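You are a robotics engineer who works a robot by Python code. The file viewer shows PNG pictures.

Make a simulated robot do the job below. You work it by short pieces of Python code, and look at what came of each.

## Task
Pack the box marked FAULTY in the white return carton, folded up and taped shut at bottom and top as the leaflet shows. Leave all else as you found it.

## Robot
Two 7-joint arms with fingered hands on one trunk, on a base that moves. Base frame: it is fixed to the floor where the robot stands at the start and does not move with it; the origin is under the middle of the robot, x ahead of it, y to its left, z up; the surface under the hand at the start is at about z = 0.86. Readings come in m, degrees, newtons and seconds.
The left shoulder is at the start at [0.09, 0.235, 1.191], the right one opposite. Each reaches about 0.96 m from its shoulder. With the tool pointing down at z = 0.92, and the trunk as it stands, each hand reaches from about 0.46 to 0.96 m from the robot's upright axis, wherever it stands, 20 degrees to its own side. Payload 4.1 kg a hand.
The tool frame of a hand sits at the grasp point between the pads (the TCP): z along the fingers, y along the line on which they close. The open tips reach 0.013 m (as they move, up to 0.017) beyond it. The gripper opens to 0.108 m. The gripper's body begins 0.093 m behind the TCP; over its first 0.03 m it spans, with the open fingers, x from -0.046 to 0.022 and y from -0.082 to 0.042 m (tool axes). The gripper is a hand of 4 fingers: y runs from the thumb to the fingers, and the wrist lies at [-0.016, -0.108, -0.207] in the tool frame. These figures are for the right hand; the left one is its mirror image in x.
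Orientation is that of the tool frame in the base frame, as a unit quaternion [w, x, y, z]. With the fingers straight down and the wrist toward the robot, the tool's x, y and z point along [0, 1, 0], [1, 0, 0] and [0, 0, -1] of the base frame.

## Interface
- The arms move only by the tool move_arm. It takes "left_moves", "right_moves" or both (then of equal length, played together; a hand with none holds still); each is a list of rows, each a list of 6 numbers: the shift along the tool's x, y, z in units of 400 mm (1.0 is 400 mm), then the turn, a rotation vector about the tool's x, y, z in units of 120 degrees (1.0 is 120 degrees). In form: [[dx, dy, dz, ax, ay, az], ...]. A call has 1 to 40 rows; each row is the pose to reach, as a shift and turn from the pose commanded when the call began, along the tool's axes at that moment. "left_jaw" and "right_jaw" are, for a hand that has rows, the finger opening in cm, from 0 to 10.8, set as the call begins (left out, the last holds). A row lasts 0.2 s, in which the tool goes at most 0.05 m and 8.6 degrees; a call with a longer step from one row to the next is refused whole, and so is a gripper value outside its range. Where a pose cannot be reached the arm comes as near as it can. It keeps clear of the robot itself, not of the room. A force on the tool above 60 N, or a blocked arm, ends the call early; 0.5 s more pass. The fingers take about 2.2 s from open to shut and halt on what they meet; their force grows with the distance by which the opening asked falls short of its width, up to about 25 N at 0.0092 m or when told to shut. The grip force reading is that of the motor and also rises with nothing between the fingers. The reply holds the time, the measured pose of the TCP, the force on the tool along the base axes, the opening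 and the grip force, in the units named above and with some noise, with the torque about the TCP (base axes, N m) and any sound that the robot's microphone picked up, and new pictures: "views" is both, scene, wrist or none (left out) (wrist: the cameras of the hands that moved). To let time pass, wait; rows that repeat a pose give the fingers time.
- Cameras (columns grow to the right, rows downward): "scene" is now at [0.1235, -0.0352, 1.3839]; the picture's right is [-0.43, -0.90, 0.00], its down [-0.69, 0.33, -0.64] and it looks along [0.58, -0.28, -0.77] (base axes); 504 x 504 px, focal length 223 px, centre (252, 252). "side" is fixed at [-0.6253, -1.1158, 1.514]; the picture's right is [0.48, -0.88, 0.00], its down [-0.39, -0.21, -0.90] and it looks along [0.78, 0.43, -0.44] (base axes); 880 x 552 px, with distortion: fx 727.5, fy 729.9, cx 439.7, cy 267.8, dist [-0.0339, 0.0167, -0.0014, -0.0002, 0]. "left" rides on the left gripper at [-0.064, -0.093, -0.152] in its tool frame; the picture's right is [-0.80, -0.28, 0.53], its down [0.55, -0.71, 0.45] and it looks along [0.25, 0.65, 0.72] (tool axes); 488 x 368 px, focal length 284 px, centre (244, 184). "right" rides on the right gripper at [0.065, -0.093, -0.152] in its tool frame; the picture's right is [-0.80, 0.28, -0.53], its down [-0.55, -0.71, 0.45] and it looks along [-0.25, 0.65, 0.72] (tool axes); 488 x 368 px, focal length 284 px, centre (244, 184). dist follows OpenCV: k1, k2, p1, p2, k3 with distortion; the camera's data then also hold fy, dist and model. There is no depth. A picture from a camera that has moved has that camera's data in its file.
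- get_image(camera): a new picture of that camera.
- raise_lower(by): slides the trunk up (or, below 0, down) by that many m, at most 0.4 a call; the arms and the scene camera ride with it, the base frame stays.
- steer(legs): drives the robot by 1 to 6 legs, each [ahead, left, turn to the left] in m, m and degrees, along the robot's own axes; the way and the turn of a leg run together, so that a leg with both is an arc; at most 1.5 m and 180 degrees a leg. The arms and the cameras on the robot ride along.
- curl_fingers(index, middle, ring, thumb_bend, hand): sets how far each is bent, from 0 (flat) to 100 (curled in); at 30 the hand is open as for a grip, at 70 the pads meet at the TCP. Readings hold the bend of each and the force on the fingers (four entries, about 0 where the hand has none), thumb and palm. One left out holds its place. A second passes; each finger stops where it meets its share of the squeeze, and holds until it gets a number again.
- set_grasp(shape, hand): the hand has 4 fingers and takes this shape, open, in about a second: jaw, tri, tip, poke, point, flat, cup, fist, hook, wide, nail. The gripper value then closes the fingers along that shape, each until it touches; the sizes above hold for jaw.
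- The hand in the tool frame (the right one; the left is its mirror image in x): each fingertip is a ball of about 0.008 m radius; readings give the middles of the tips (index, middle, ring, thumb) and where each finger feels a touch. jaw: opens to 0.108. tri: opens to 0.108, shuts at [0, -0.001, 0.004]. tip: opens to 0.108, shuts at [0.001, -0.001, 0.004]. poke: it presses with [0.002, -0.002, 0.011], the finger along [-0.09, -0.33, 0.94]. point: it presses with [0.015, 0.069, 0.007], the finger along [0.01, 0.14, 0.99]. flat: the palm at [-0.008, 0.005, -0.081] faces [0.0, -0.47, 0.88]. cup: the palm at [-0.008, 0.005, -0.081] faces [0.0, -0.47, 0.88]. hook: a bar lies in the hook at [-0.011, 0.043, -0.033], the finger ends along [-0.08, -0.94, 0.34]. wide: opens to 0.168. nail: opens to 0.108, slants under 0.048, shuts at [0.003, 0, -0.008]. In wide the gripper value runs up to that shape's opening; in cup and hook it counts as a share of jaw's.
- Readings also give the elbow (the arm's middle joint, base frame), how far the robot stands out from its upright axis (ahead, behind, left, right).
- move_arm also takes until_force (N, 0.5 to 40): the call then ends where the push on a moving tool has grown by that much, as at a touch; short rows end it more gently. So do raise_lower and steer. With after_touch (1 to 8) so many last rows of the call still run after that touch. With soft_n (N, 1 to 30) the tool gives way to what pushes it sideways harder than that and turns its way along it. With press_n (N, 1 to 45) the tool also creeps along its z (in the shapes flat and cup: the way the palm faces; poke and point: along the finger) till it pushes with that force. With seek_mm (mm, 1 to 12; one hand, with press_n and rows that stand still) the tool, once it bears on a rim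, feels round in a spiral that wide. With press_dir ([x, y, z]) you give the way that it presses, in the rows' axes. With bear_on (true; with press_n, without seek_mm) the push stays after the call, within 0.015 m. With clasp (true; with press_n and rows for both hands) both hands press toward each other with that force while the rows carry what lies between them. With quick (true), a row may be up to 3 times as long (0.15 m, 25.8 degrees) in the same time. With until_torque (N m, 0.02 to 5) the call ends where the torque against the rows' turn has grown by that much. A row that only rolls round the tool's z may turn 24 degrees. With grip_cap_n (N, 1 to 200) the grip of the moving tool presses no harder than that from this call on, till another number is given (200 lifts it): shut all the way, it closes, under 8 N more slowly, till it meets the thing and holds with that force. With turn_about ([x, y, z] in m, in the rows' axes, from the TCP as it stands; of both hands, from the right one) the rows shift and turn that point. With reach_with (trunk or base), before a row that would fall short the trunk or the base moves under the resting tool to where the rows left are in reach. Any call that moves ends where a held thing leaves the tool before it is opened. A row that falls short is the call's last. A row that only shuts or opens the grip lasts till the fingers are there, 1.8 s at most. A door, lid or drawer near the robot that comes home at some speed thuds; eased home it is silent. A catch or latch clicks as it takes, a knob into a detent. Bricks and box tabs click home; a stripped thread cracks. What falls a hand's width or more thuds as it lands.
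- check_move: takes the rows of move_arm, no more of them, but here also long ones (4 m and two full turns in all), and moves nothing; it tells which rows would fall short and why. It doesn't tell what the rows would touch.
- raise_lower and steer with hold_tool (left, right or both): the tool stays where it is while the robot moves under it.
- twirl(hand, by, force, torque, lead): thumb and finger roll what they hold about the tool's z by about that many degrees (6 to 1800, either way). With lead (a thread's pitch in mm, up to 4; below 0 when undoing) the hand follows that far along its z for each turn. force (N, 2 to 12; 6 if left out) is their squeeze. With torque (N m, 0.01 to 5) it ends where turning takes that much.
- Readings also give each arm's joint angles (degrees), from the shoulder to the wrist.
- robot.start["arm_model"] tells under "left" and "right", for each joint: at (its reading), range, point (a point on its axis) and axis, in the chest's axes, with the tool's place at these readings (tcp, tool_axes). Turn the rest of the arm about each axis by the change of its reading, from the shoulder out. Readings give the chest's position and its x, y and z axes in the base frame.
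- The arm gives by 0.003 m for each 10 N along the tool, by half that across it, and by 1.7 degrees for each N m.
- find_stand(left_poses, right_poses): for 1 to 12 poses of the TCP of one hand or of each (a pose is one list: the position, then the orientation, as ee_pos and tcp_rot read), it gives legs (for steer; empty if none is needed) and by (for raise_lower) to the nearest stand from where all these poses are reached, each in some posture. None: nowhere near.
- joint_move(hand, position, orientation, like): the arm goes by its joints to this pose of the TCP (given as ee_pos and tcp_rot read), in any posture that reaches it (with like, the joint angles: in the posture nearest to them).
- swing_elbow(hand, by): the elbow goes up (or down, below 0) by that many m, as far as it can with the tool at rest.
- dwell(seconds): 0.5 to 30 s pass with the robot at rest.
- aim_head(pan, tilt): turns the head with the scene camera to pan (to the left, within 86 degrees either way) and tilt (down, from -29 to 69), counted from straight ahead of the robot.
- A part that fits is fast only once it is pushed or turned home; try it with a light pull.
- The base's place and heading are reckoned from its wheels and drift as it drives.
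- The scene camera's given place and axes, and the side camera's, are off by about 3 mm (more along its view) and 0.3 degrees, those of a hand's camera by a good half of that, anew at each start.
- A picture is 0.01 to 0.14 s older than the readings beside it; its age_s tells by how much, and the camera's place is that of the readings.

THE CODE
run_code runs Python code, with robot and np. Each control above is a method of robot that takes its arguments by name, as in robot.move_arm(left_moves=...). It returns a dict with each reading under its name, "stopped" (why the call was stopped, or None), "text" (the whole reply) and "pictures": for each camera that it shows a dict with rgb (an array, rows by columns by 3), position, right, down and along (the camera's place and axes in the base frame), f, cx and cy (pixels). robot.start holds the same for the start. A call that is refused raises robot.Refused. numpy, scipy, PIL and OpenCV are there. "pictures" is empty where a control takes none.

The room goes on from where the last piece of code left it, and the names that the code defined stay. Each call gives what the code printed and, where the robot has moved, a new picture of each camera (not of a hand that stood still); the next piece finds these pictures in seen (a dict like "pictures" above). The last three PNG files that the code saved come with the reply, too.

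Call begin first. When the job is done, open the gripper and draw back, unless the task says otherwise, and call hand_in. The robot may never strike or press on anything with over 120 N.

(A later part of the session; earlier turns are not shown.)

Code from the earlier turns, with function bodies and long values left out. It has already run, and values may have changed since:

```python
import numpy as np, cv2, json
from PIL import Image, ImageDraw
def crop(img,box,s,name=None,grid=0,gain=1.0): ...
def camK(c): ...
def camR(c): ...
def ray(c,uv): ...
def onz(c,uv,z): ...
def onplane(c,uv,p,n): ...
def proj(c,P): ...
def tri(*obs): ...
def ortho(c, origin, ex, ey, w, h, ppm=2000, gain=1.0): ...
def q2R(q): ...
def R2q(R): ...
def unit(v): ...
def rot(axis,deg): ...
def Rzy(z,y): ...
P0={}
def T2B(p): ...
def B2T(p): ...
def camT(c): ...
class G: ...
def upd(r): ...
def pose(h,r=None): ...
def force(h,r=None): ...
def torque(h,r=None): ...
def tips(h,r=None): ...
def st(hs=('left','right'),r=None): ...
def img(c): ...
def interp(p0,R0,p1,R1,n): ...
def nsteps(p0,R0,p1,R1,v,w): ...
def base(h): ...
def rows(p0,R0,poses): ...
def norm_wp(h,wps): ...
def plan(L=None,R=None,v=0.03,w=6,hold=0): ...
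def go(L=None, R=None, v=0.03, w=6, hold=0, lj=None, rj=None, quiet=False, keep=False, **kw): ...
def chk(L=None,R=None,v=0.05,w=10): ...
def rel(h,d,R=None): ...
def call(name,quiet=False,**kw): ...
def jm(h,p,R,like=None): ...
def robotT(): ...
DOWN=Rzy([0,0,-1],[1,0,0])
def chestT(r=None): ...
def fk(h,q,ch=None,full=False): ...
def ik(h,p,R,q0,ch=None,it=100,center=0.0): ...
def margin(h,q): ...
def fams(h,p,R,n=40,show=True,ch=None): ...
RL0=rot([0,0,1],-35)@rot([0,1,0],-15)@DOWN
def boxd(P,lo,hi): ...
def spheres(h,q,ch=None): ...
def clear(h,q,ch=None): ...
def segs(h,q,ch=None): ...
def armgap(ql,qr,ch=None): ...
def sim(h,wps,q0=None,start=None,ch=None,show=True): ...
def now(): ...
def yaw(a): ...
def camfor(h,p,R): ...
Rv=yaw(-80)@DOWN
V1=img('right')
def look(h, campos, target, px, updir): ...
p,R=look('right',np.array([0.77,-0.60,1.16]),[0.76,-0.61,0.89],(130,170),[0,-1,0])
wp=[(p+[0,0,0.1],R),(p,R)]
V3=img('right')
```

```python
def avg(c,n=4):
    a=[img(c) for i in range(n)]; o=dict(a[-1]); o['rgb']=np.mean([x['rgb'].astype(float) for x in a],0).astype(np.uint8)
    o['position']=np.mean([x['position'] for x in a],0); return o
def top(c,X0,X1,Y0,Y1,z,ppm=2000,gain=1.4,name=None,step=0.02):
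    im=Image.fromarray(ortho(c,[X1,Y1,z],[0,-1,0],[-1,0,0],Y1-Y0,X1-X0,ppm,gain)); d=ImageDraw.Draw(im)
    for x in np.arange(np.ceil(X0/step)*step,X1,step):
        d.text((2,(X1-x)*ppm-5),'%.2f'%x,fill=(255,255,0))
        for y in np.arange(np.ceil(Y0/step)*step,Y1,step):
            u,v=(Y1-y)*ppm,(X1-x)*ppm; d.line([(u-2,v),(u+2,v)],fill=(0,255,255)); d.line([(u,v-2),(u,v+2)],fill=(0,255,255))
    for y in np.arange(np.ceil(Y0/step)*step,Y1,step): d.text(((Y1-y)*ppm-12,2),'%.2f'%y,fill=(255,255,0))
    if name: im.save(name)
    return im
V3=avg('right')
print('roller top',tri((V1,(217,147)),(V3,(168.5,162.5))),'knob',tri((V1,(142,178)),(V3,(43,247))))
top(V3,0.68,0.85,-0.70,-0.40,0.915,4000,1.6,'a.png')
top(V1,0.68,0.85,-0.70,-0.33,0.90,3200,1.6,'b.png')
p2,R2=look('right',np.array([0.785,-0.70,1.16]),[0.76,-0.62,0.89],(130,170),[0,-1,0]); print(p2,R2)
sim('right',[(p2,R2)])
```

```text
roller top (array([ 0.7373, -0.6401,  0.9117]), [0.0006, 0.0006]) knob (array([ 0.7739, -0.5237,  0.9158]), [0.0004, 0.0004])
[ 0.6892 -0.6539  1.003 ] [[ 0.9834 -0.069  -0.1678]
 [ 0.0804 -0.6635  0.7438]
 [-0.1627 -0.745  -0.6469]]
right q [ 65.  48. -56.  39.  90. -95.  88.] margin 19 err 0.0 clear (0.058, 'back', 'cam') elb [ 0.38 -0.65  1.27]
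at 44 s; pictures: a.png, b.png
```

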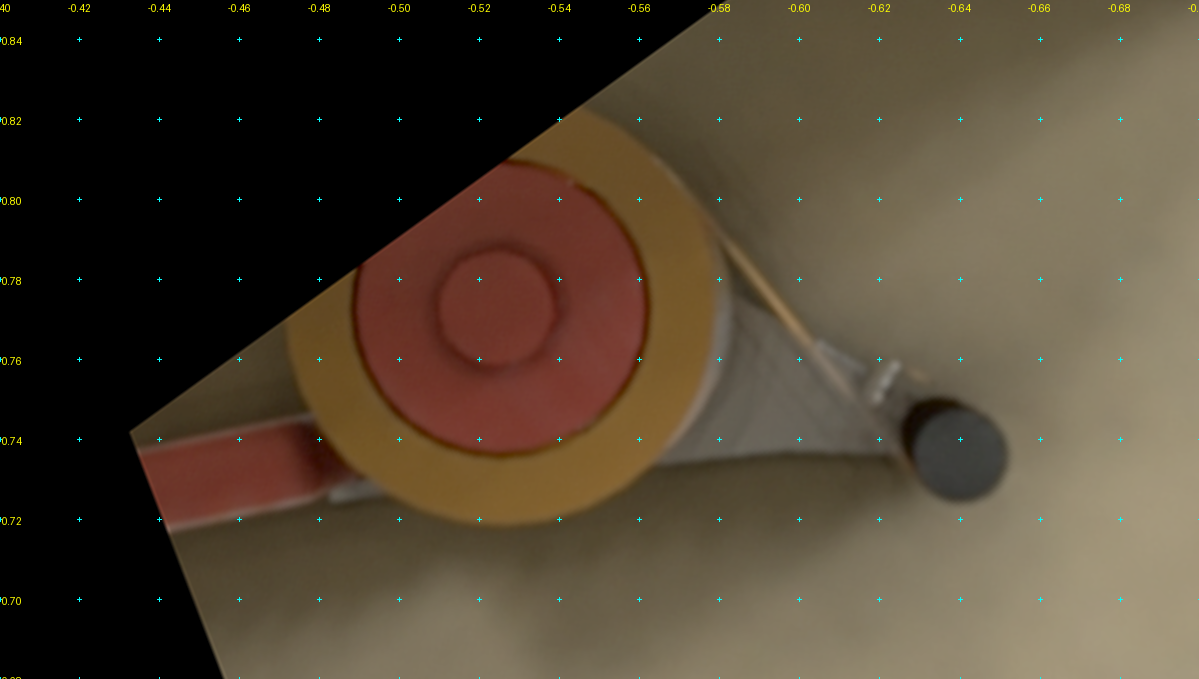

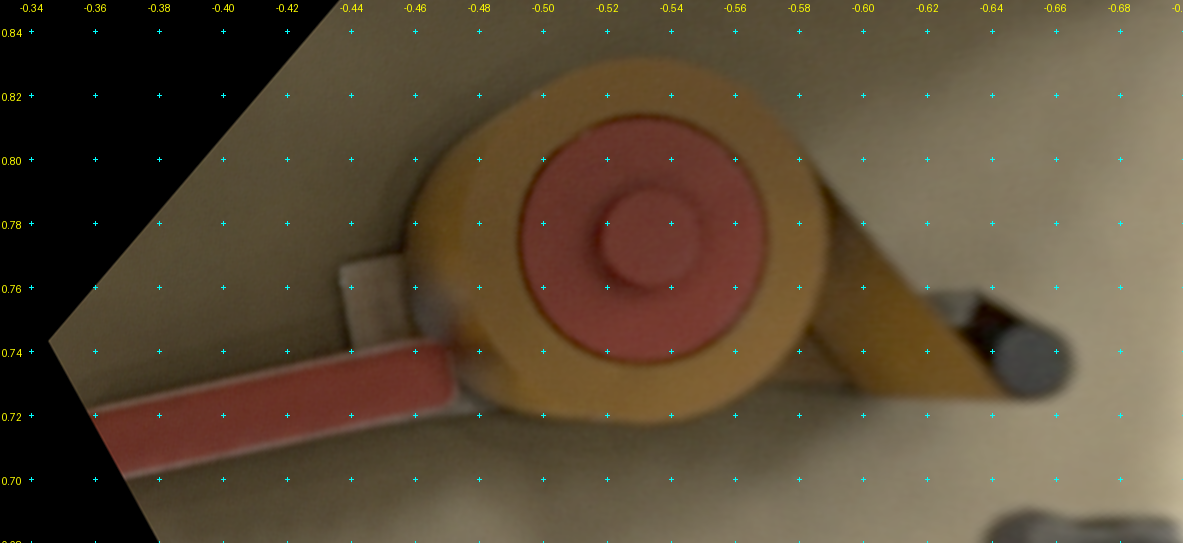

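```python
go(R=(p2,R2)); now()
V4=avg('right'); crop(V4,(0,80,240,300),5,'a.png',gain=1.7,grid=20)
```

```text
t 45.2 stopped: None
  right p [ 0.6909 -0.6531  1.0018] z [-0.17  0.75 -0.64] y [-0.07 -0.66 -0.75] F [0.4 0.3 0.6] Tq [ 0.01  0.02 -0.04] open 0.1077 grip 0.0 ff [0.0, 0.0, 0.1, 0.0, 0.0, 0.1]
     q [62.8, 48.5, -50.9, 42.8, 86.4, -96.3, 90.1] elbow [ 0.38  -0.661  1.261]
  | right joints allow a turn about the tool's z of: [0.0, -110.0]
  err right [ 0.0018  0.0008 -0.0012] 0.3
clear [('left', (0.154, 'lwall', 'elbow')), ('right', (0.06, 'back', 'cam'))] gap 0.369
at 45 s; pictures: scene, right, side, a.png
```

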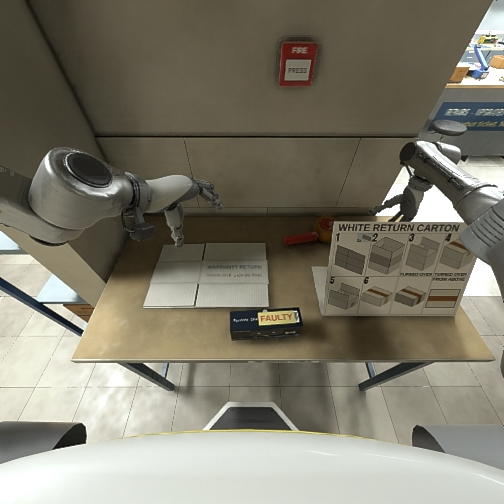

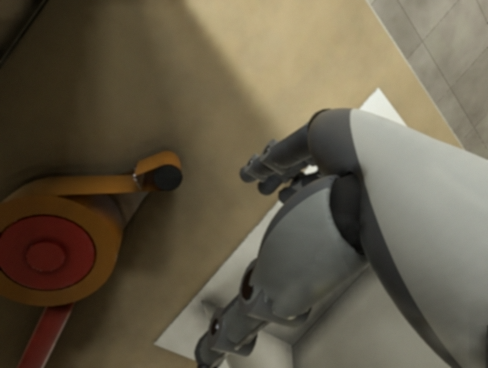

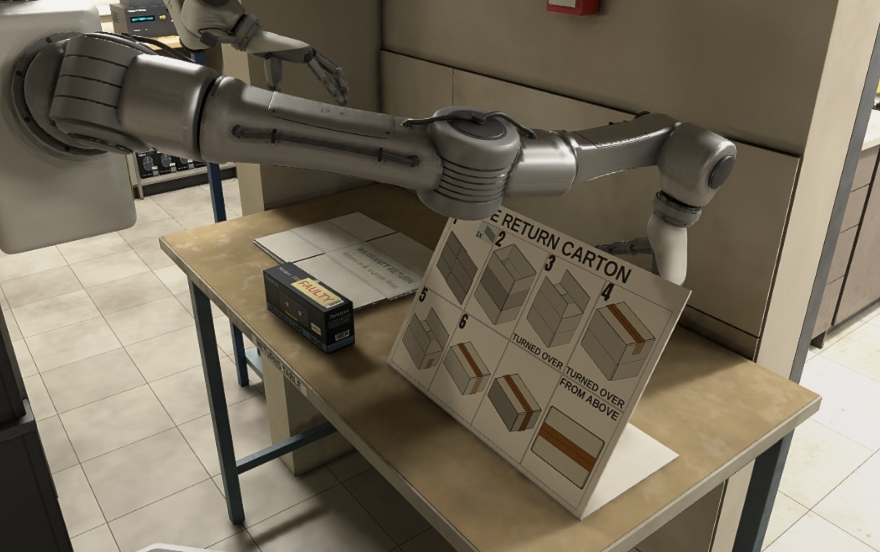

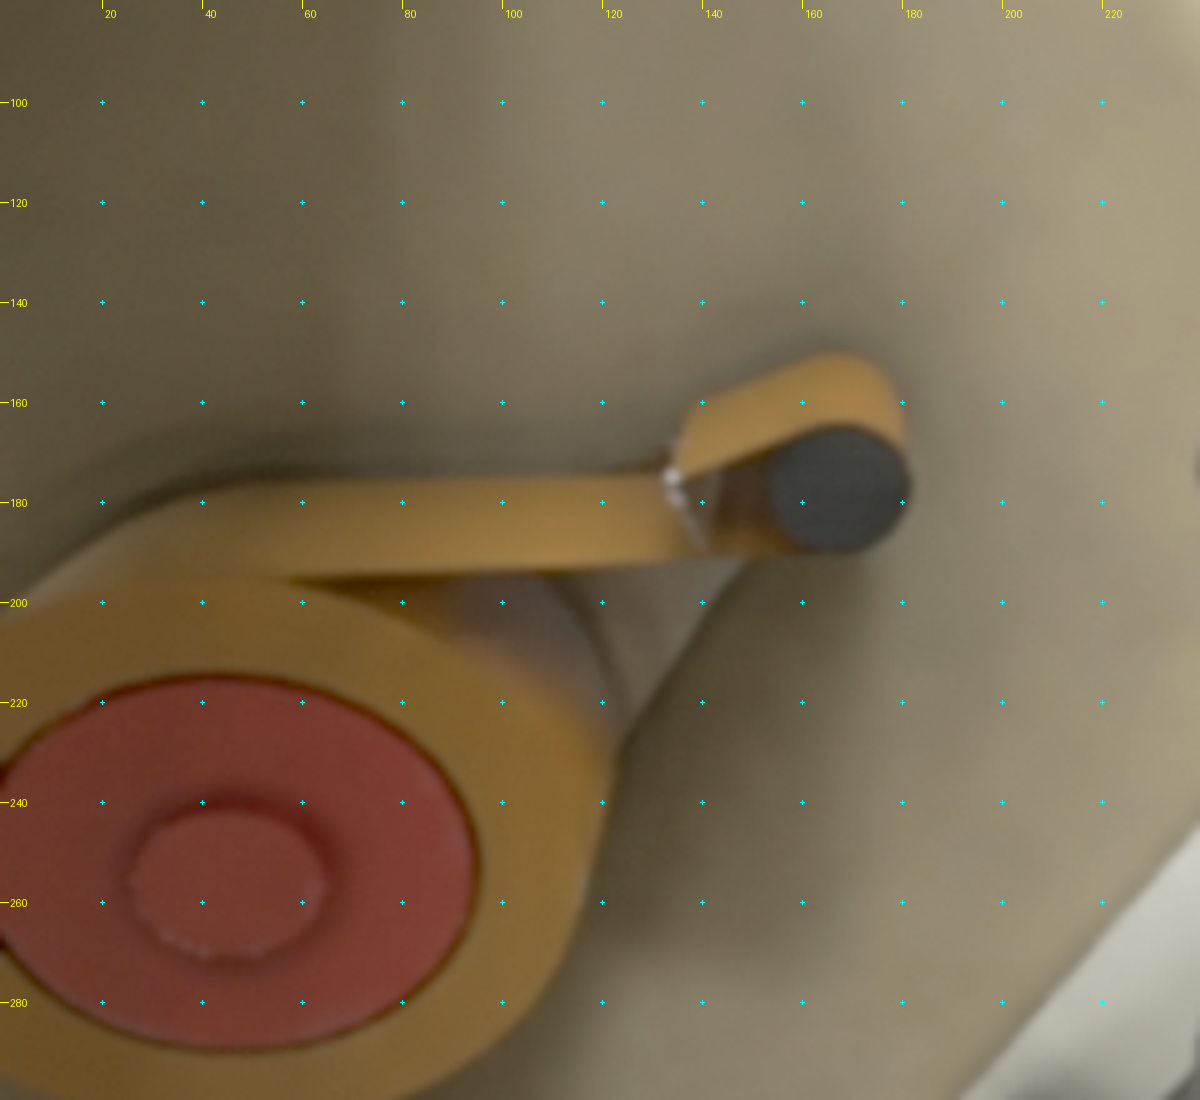

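```python
print('blade top',tri((V3,(137.5,161)),(V4,(134,175))),tri((V3,(142.5,171.5)),(V4,(140,188))),'roller',tri((V3,(168.5,162.5)),(V4,(167.5,177.5))),'knob',tri((V3,(43,247)),(V4,(44,257))))
p3,R3=look('right',np.array([0.72,-0.40,1.25]),[0.725,-0.44,0.89],(130,170),[0,-1,0]); print(p3,R3)
wp=[(p+[0,0,0.1],R),(p3,R3)]
sim('right',wp); go(R=wp); now()
V5=avg('right'); top(V5,0.64,0.85,-0.68,-0.30,0.90,3200,1.6,'b.png')
```

```text
blade top (array([ 0.7591, -0.6242,  0.9094]), [0.0003, 0.0003]) (array([ 0.7496, -0.619 ,  0.9142]), [0.0009, 0.0009]) roller (array([ 0.7365, -0.6401,  0.9129]), [0.0004, 0.0004]) knob (array([ 0.7742, -0.5237,  0.9162]), [0.0001, 0.0001])
[ 0.6414 -0.4214  1.0787] [[ 0.9955  0.006  -0.095 ]
 [ 0.0465 -0.9014  0.4304]
 [-0.0831 -0.4329 -0.8976]]
right q [  69.   58.  -60.   74.   82. -101.  116.] margin 14 err 0.0 clear (0.061, 'back', 'cam') elb [ 0.36 -0.7   1.32]
right q [ 76.  51. -72.  96.  86. -98. 147.] margin 14 err 0.0 clear (0.057, 'leaflet', 'hand') elb [ 0.4  -0.65  1.33]
t 48.6 stopped: None
  right p [ 0.6408 -0.4193  1.0787] z [-0.1   0.42 -0.9 ] y [ 0.   -0.91 -0.42] F [ 0.2 -0.2 -0.3] Tq [0.   0.04 0.  ] open 0.1077 grip 0.1 ff [0.1, 0.0, 0.0, 0.0, 0.1, 0.1]
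     q [75.5, 50.9, -70.4, 96.8, 85.5, -100.2, 147.7] elbow [ 0.391 -0.651  1.327]
  | right joints allow a turn about the tool's z of: [40.0, -120.0]
  err right [-0.0006  0.0022 -0.    ] 0.6
clear [('left', (0.155, 'lwall', 'elbow')), ('right', (0.056, 'leaflet', 'hand'))] gap 0.28
at 49 s; pictures: scene, right, side, b.png
```

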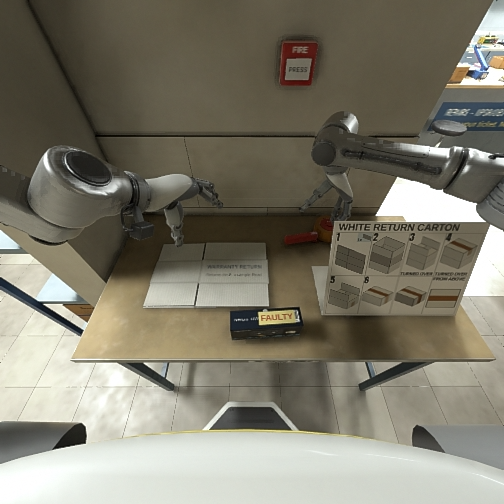

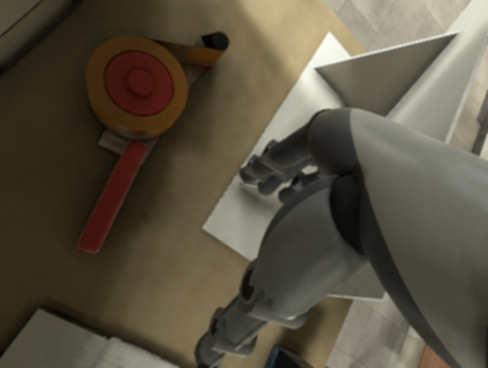

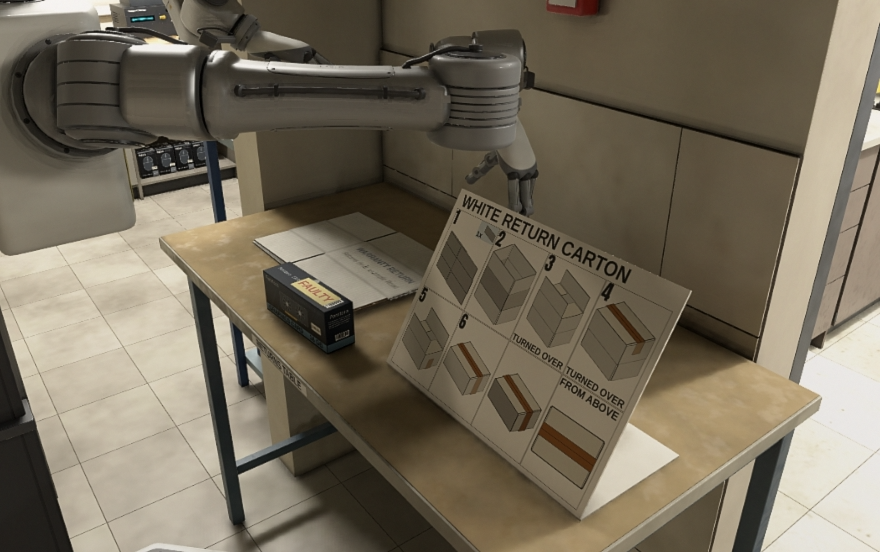

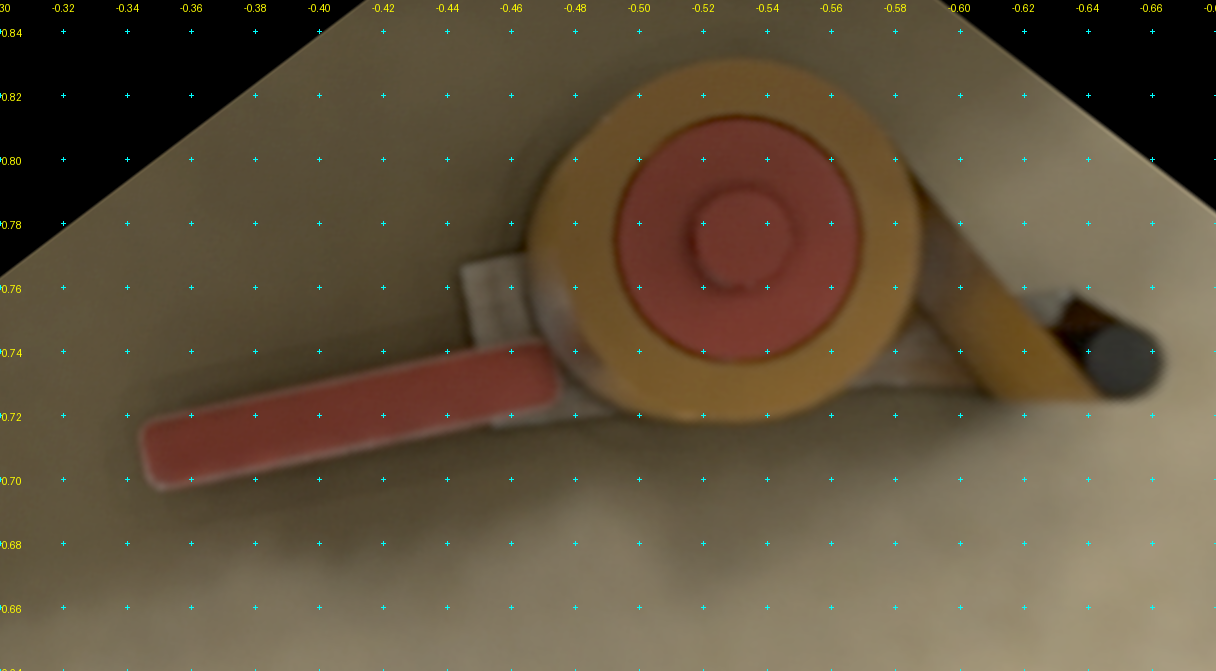

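```python
wp=[([0.62,-0.40,1.22],yaw(-50)@DOWN),([0.55,-0.42,1.26],DOWN)]
sim('right',wp); go(R=wp); now()
call('steer',legs=[[-0.10,0,0],[0,0.13,0]],quiet=True); print(robotT()); now()
go(L=([0.48,0.12,1.12],yaw(-20)@DOWN),R=([0.48,-0.25,1.12],yaw(20)@DOWN)); now()
```

```text
right q [ 100.   56.  -88.  116.   75. -100.  129.] margin 14 err 0.0 clear (0.071, 'leaflet', 'hand') elb [ 0.39 -0.63  1.47]
right q [100.  78. -85. 136.  69. -73.  86.] margin 8 err 0.0 clear (0.173, 'leaflet', 'hand') elb [ 0.28 -0.74  1.48]
t 53.1 stopped: None
  right p [ 0.5484 -0.4213  1.2586] z [ 0.    0.01 -1.  ] y [ 1.   -0.01  0.  ] F [-0.4  0.2 -0.1] Tq [-0.02 -0.01 -0.04] open 0.1077 grip 0.0 ff [0.0, 0.1, 0.1, 0.1, 0.0, 0.1]
     q [94.0, 77.7, -78.0, 136.5, 68.9, -76.3, 85.2] elbow [ 0.281 -0.744  1.462]
  | right joints allow a turn about the tool's z of: [140.0, -240.0]
  err right [-0.0016 -0.0013 -0.0014] 0.5
clear [('left', (0.157, 'lwall', 'elbow')), ('right', (0.2, 'leaflet', 'hand'))] gap 0.245
(np.float64(-0.12866585923675317), np.float64(-0.09060550020207396), 0.6999999999999993)
clear [('left', (0.24, 'lwall', 'wrist')), ('right', (0.258, 'leaflet', 'hand'))] gap 0.245
t 58.0 stopped: None
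  left p [0.4813 0.1183 1.1178] z [ 0. -0. -1.] y [ 0.94 -0.34  0.  ] F [ 0.7 -0.4  0.3] Tq [0.01 0.02 0.01] open 0.1079 grip 0.0 ff [0.0, 0.0, 0.0, 0.0, 0.0, 0.0]
     q [121.4, 63.9, -146.7, 124.4, 25.4, -22.5, 107.4] elbow [0.208 0.362 1.55 ]
  right p [ 0.4798 -0.251   1.1194] z [-0. -0. -1.] y [ 0.94  0.34 -0.  ] F [-0.2 -0.2  0. ] Tq [ 0.01  0.03 -0.01] open 0.1077 grip 0.0 ff [0.0, 0.1, 0.1, 0.0, 0.0, 0.1]
     q [78.2, 68.7, -83.9, 129.4, 49.8, -59.2, 71.9] elbow [ 0.222 -0.605  1.377]
  | left joints allow a turn about the tool's z of: [20.0, -160.0]
  | right joints allow a turn about the tool's z of: [110.0, -220.0]
  err left [ 0.0013 -0.0017 -0.0022] 0.1
  err right [-0.0002 -0.001  -0.0006] 0.2
clear [('left', (0.104, 'lwall', 'wrist')), ('right', (0.182, 'leaflet', 'hand'))] gap 0.254
at 58 s; pictures: scene, right, left, side
```

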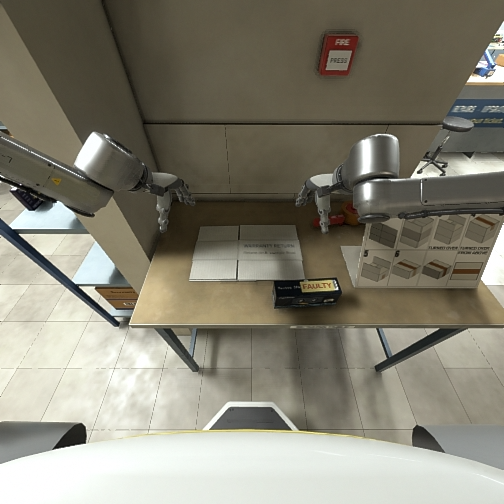

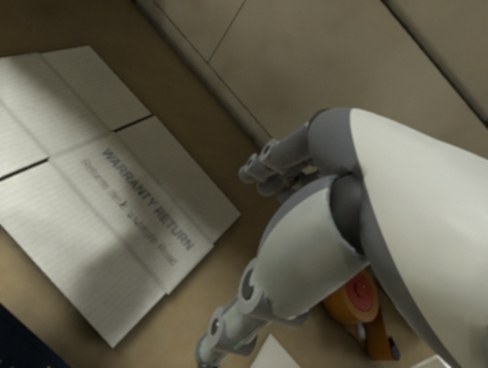

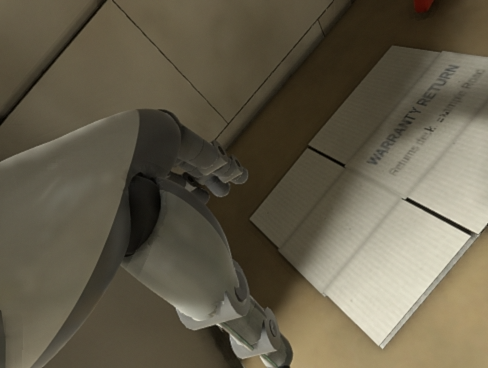

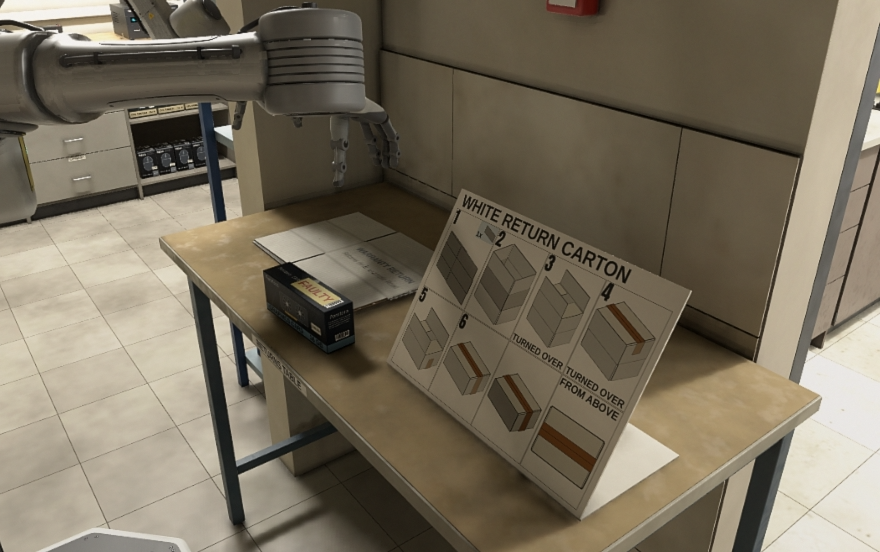

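```python
call('swing_elbow',hand='left',by=-0.25,quiet=True); st('left')
go(R=([0.50,-0.22,1.10],DOWN),quiet=True)
for ud in ([1,0,0],[1,0,1],[0,0,1],[1,0,-1]):
    p,R=look('left',np.array([0.48,0.14,1.20]),[0.49,-0.22,1.19],(370,160),ud); print(ud,p,R[:,2]); sim('left',[(p,R)])
```

```text
t 60.2 stopped: None
  left p [0.4814 0.1183 1.1173] z [-0. -0. -1.] y [ 0.94 -0.34 -0.  ] F [ 0.7 -0.6 -0.3] Tq [ 0.01  0.02 -0.04] open 0.1079 grip 0.1 ff [0.0, 0.1, 0.0, 0.1, 0.1, 0.1]
     q [59.5, 69.1, -60.2, 128.8, 53.4, -66.4, 57.6] elbow [0.188 0.456 1.304]
[1, 0, 0] [ 0.489  -0.0249  1.1075] [-0.5022 -0.8444 -0.1865]
left q [ 40.  44. -33.  94. 125. -50.  20.] margin 18 err 0.0 clear (-0.004, 'lwall', 'wrist') elb [0.2  0.38 1.13]
[1, 0, 1] [ 0.5499 -0.0241  1.1363] [-0.2333 -0.8279 -0.51  ]
left q [ 45.  40. -28.  86. 126. -51. -24.] margin 18 err 0.0 clear (-0.009, 'lwall', 'wrist') elb [0.23 0.35 1.14]
[0, 0, 1] [ 0.5725 -0.0252  1.1997] [ 0.1857 -0.8152 -0.5486]
left q [ 47.  39. -21.  88. 128. -52. -64.] margin 16 err 0.0 clear (-0.004, 'lwall', 'wrist') elb [0.24 0.34 1.15]
[1, 0, -1] [ 0.4256 -0.0273  1.1301] [-0.4635 -0.8549  0.233 ]
left q [ 36.  50. -35. 107. 127. -49.  66.] margin 18 err 0.0 clear (0.007, 'lwall', 'wrist') elb [0.17 0.41 1.14]
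at 62 s; pictures: scene, right, side
```

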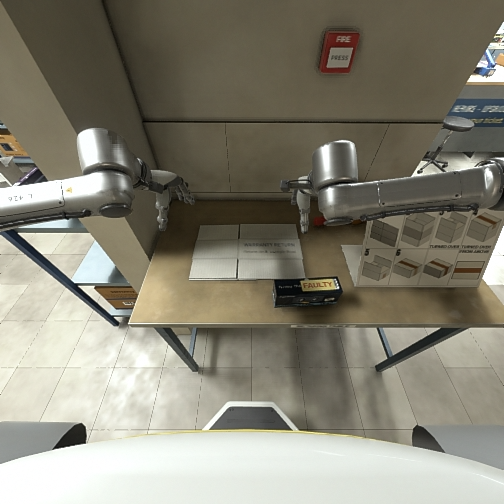

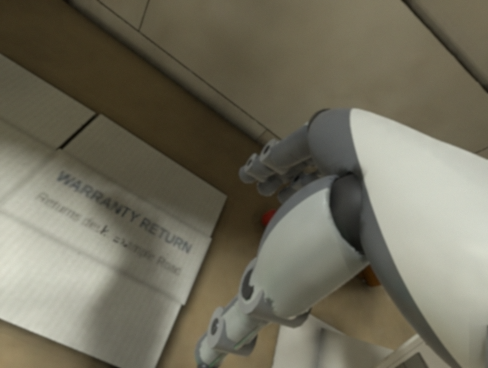

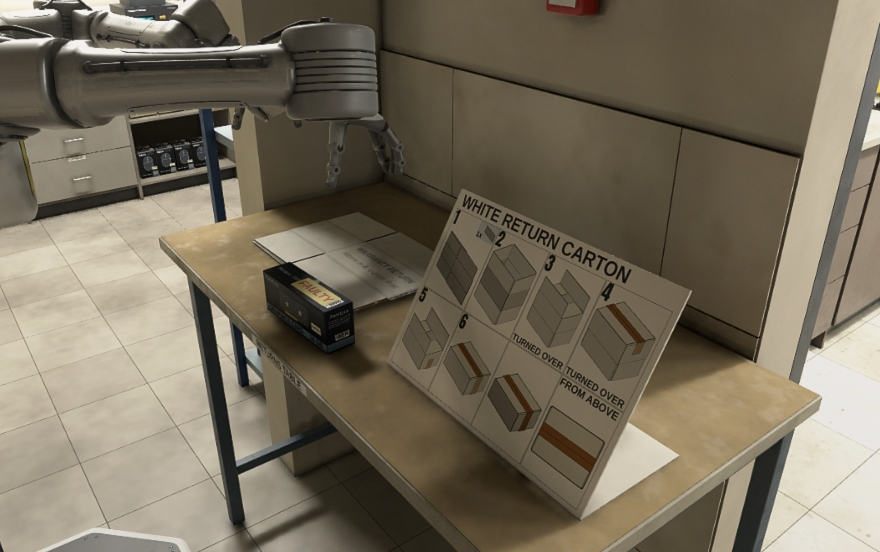

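```python
go(R=([0.47,-0.28,1.10],DOWN),quiet=True)
p,R=look('left',np.array([0.44,0.05,1.20]),[0.46,-0.28,1.18],(370,160),[1,0,0.5]); sim('left',[(p,R)])
go(L=(p,R)); now()
HS={}
def handpic(h='right',c='left',xplane=0.0):
    cam=img(c); p,R=pose(h)
    o=p+R@np.array([xplane,-0.14,-0.22])
    im=Image.fromarray(ortho(cam,o,R[:,1],R[:,2],0.28,0.25,1400,1.4)); d=ImageDraw.Draw(im)
    for y in np.arange(-0.12,0.14,0.02):
        for z in np.arange(-0.2,0.03,0.02):
            u,v=(y+0.14)*1400,(z+0.22)*1400; d.ellipse([u-1,v-1,u+1,v+1],fill=(255,0,0) if abs(y)<1e-6 or abs(z)<1e-6 else (0,255,255))
    return im
ims=[]
for s in ['jaw','flat','cup','hook','point','poke','wide','fist','tip']:
    r=call('set_grasp',shape=s,hand='right',quiet=True); im=handpic(); ImageDraw.Draw(im).text((5,5),s,fill=(255,255,0)); ims.append(im)
    print(s,r['right_fingertips'],r['right_bend'],r['right_opening'])
def sheet(ims,nc,name):
    w=max(i.width for i in ims);h=max(i.height for i in ims); o=Image.new('RGB',(w*nc,h*((len(ims)+nc-1)//nc)))
    for k,i in enumerate(ims): o.paste(i,(k%nc*w,k//nc*h))
    o.save(name)
sheet(ims,3,'a.png')
```

```text
left q [ 45.  40. -42. 101. 112. -33.   7.] margin 17 err 0.0 clear (0.064, 'lwall', 'wrist') elb [0.23 0.35 1.14]
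t 66.4 stopped: None
  left p [ 0.4937 -0.1108  1.1146] z [-0.34 -0.83 -0.43] y [ 0.79 -0.51  0.35] F [ 0.1 -0.1  0. ] Tq [ 0.01 -0.03  0.02] open 0.1079 grip 0.0 ff [0.1, 0.0, 0.0, 0.0, 0.1, 0.1]
     q [44.7, 40.5, -41.2, 101.3, 111.8, -33.3, 7.8] elbow [0.224 0.352 1.138]
  | left joints allow a turn about the tool's z of: [100.0, -190.0]
  err left [ 0.0005 -0.001   0.0011] 0.2
clear [('left', (0.091, 'lwall', 'fore')), ('right', (0.156, 'leaflet', 'hand'))] gap 0.209
jaw [[0.0091, 0.0609, 0.0042], [-0.0104, 0.0622, 0.0045], [-0.0277, 0.0622, -0.0001], [-0.0074, -0.0609, 0.0021]] [30.0, 30.0, 30.0, 30.0] 0.1077
flat [[0.0117, 0.0994, -0.0202], [-0.0133, 0.1098, -0.017], [-0.035, 0.1014, -0.0216], [0.0129, 0.0487, -0.0262]] [3.0, 3.0, 3.0, 70.0] 0.0002
cup [[0.0201, 0.1063, -0.0294], [-0.0099, 0.1149, -0.0208], [-0.0408, 0.1086, -0.03], [0.011, 0.04, -0.0175]] [0.0, 0.0, 0.0, 74.0] 0.06
hook [[0.0104, 0.0531, -0.012], [-0.0118, 0.0409, -0.0104], [-0.0312, 0.0366, -0.0152], [0.0129, 0.0487, -0.0254]] [40.0, 50.0, 53.0, 76.0] 0.0399
point [[0.0155, 0.0724, -0.0019], [-0.0113, -0.0069, -0.0585], [-0.0265, -0.0109, -0.0645], [0.0114, 0.0366, -0.0284]] [24.0, 98.0, 98.0, 100.0] 0.0
poke [[0.0019, 0.0044, 0.004], [-0.0098, -0.0045, -0.0448], [-0.0275, -0.0062, -0.0563], [0.0061, -0.0009, -0.0421]] [70.0, 90.0, 93.0, 100.0] 0.0
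wide [[0.0074, 0.0879, -0.0152], [-0.0104, 0.0852, -0.0151], [-0.0291, 0.0866, -0.0191], [-0.0097, -0.0888, -0.0135]] [15.0, 18.0, 14.0, 2.0] 0.1645
fist [[0.0083, 0.0172, -0.0167], [-0.0113, -0.0078, -0.0589], [-0.0267, -0.0113, -0.0637], [0.0086, 0.0236, -0.0286]] [74.0, 98.0, 98.0, 100.0] 0.0
tip [[0.0011, 0.0586, 0.005], [-0.0095, -0.0038, -0.051], [-0.0269, -0.0083, -0.06], [-0.0072, -0.0568, 0.0024]] [32.0, 93.0, 96.0, 13.0] 0.1033
at 77 s; pictures: scene, right, left, side, a.png
```

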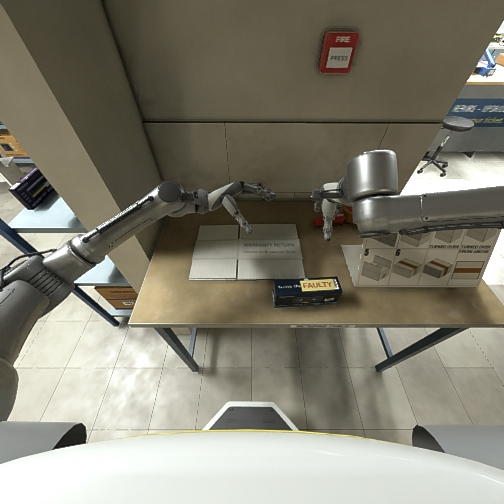

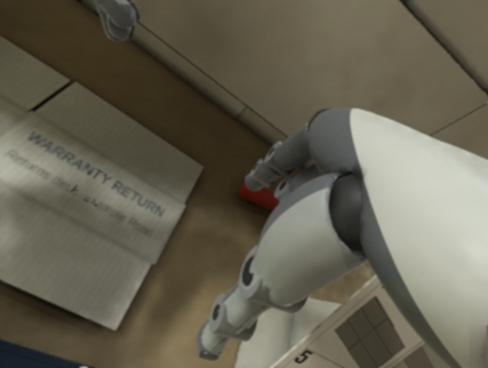

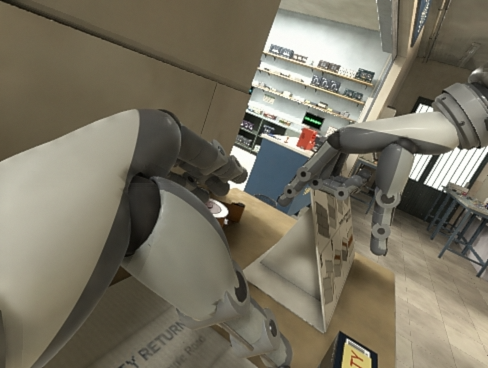

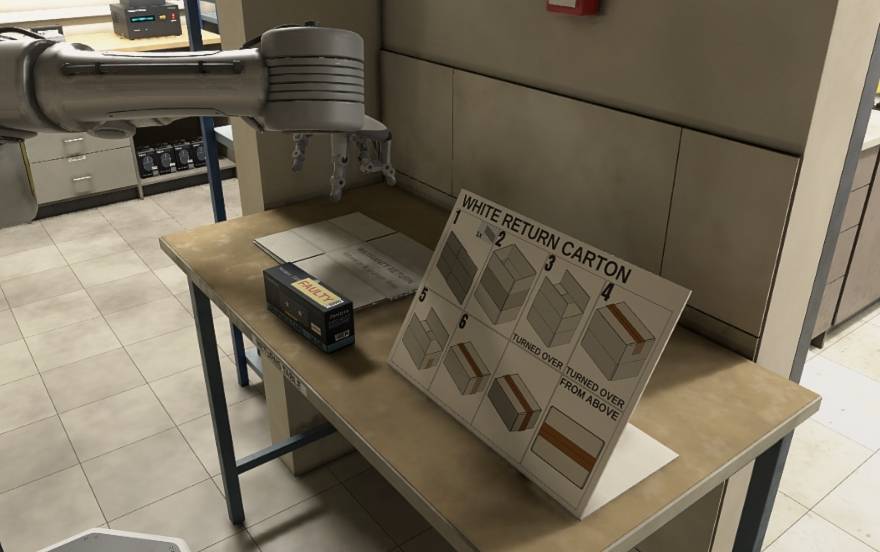

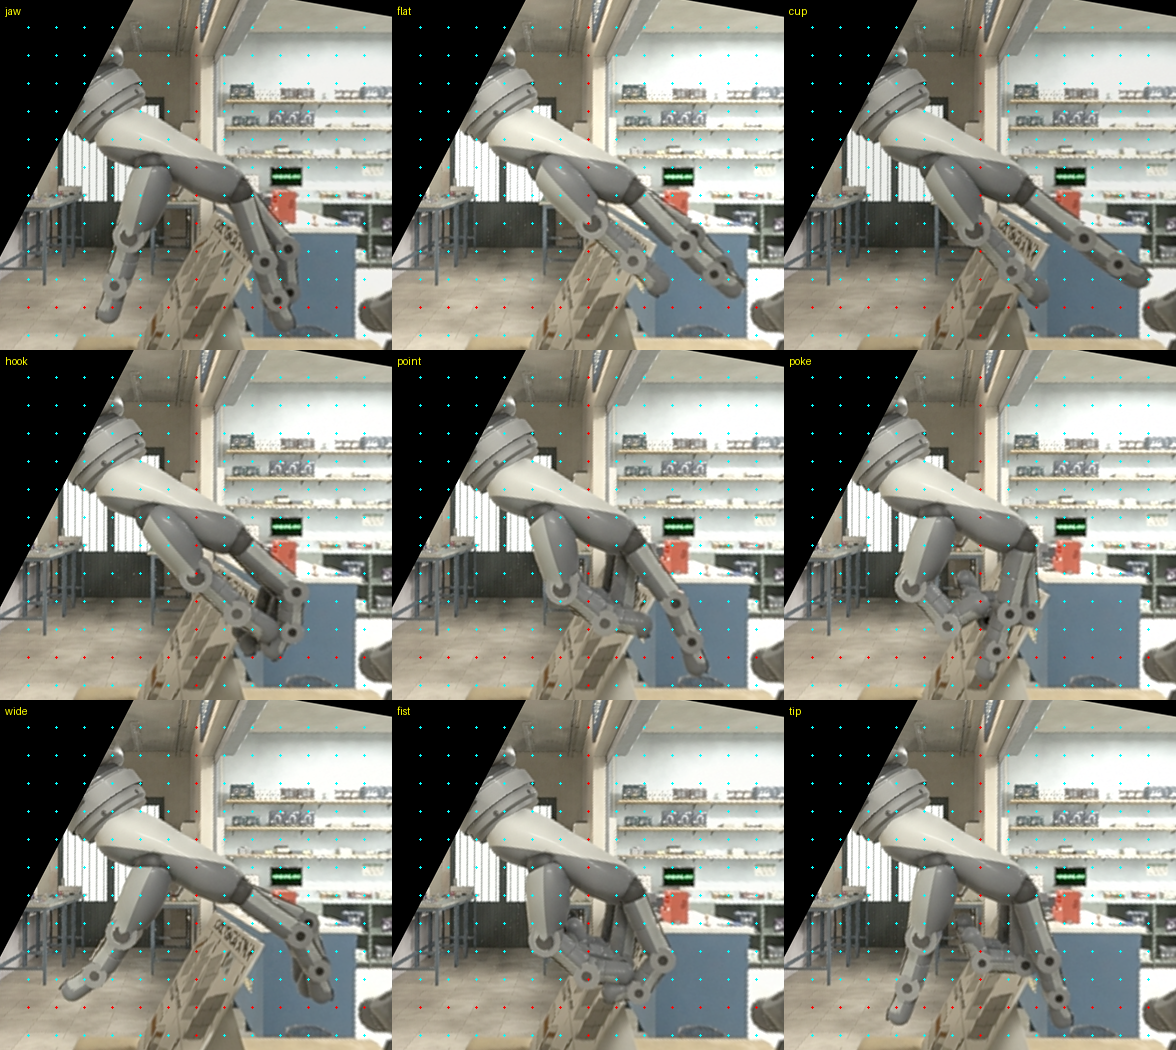

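```python
r=call('curl_fingers',index=0,middle=0,ring=0,thumb_bend=0,hand='right',quiet=True); print(r['right_fingertips'],r['right_bend'],r['right_opening']); i1=handpic()
r=call('set_grasp',shape='jaw',hand='right',quiet=True); ims=[i1]
for o in (5,2,0):
    r=go(R=rel('right',[0,0,0]),rj=o,hold=2,quiet=True); print(o,r['right_fingertips'],r['right_bend'],r['right_opening'],r['right_grip_force']); ims.append(handpic())
r=call('curl_fingers',index=85,middle=85,ring=85,thumb_bend=30,hand='right',quiet=True); print(r['right_fingertips'],r['right_bend']); ims.append(handpic())
r=call('set_grasp',shape='hook',hand='right',quiet=True)
r=go(R=rel('right',[0,0,0]),rj=0,hold=2,quiet=True); print(r['right_fingertips'],r['right_bend'],r['right_opening'],r['right_grip_force']); ims.append(handpic())
sheet(ims,3,'a.png')
r=call('set_grasp',shape='jaw',hand='right',quiet=True)
go(L=([0.45,0.10,1.12],yaw(-30)@DOWN),R=([0.45,-0.30,1.15],DOWN),quiet=True); now()
def over(c,P,box,s,name=None,gain=1.3,lines=None,grid=0):
    im=crop(c,box,s,None,gain=gain,grid=grid); d=ImageDraw.Draw(im)
    f=lambda P:(proj(c,P)-np.array(box[:2]))*s
    if P is not None and len(P):
        for u,v in f(P):
            if np.isfinite(u): d.ellipse([u-3,v-3,u+3,v+3],outline=(255,0,0))
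    for a,b in (lines or []):
        q=f([a,b])
        if np.isfinite(q).all(): d.line([tuple(q[0]),tuple(q[1])],fill=(255,0,0))
    if name: im.save(name)
    return im
PT=[B2T(v) for v in P0.values()]+[[0.4069,-0.4419,0.8627],[0.6017,-0.4405,0.858],[0.272,0.272,0.858]]
over(img('scene'),PT,(120,200,400,340),4.5,'b.png'); over(img('left'),PT,(200,0,488,368),3,'c.png')
```

```text
[[0.0114, 0.0852, -0.0086], [-0.0107, 0.0355, -0.0096], [-0.0302, 0.0257, -0.0177], [-0.0103, -0.0829, -0.0086]] [13.0, 56.0, 65.0, 0.0] 0.1548
5 [[0.0082, 0.0322, 0.0048], [-0.0098, 0.0322, 0.004], [-0.0273, 0.0345, -0.0002], [-0.0028, -0.0333, 0.0028]] [52.0, 52.0, 51.0, 51.0] 0.0487 0.1
2 [[0.0093, 0.0181, 0.0038], [-0.0104, 0.018, 0.0041], [-0.0271, 0.0181, -0.0003], [-0.0006, -0.0182, 0.0033]] [63.0, 63.0, 62.0, 63.0] 0.0206 0.0
0 [[0.0105, 0.0052, 0.0051], [-0.0108, -0.0022, 0.0003], [-0.0275, 0.0037, 0.0008], [0.002, -0.0009, 0.0001]] [70.0, 73.0, 71.0, 73.0] 0.0 25.0
[[0.0062, -0.0043, -0.003], [-0.0112, -0.0123, -0.0152], [-0.0266, -0.0139, -0.0157], [-0.0074, -0.0602, 0.002]] [74.0, 80.0, 79.0, 33.0]
[[0.0078, 0.0505, -0.0165], [-0.0103, -0.0028, -0.0738], [-0.0288, -0.0049, -0.0794], [0.0114, 0.0438, -0.0221]] [44.0, 100.0, 100.0, 80.0] 0.0132 24.7
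clear [('left', (0.124, 'lwall', 'wrist')), ('right', (0.175, 'leaflet', 'hand'))] gap 0.27
at 100 s; pictures: scene, right, left, side, a.png, b.png, c.png
```

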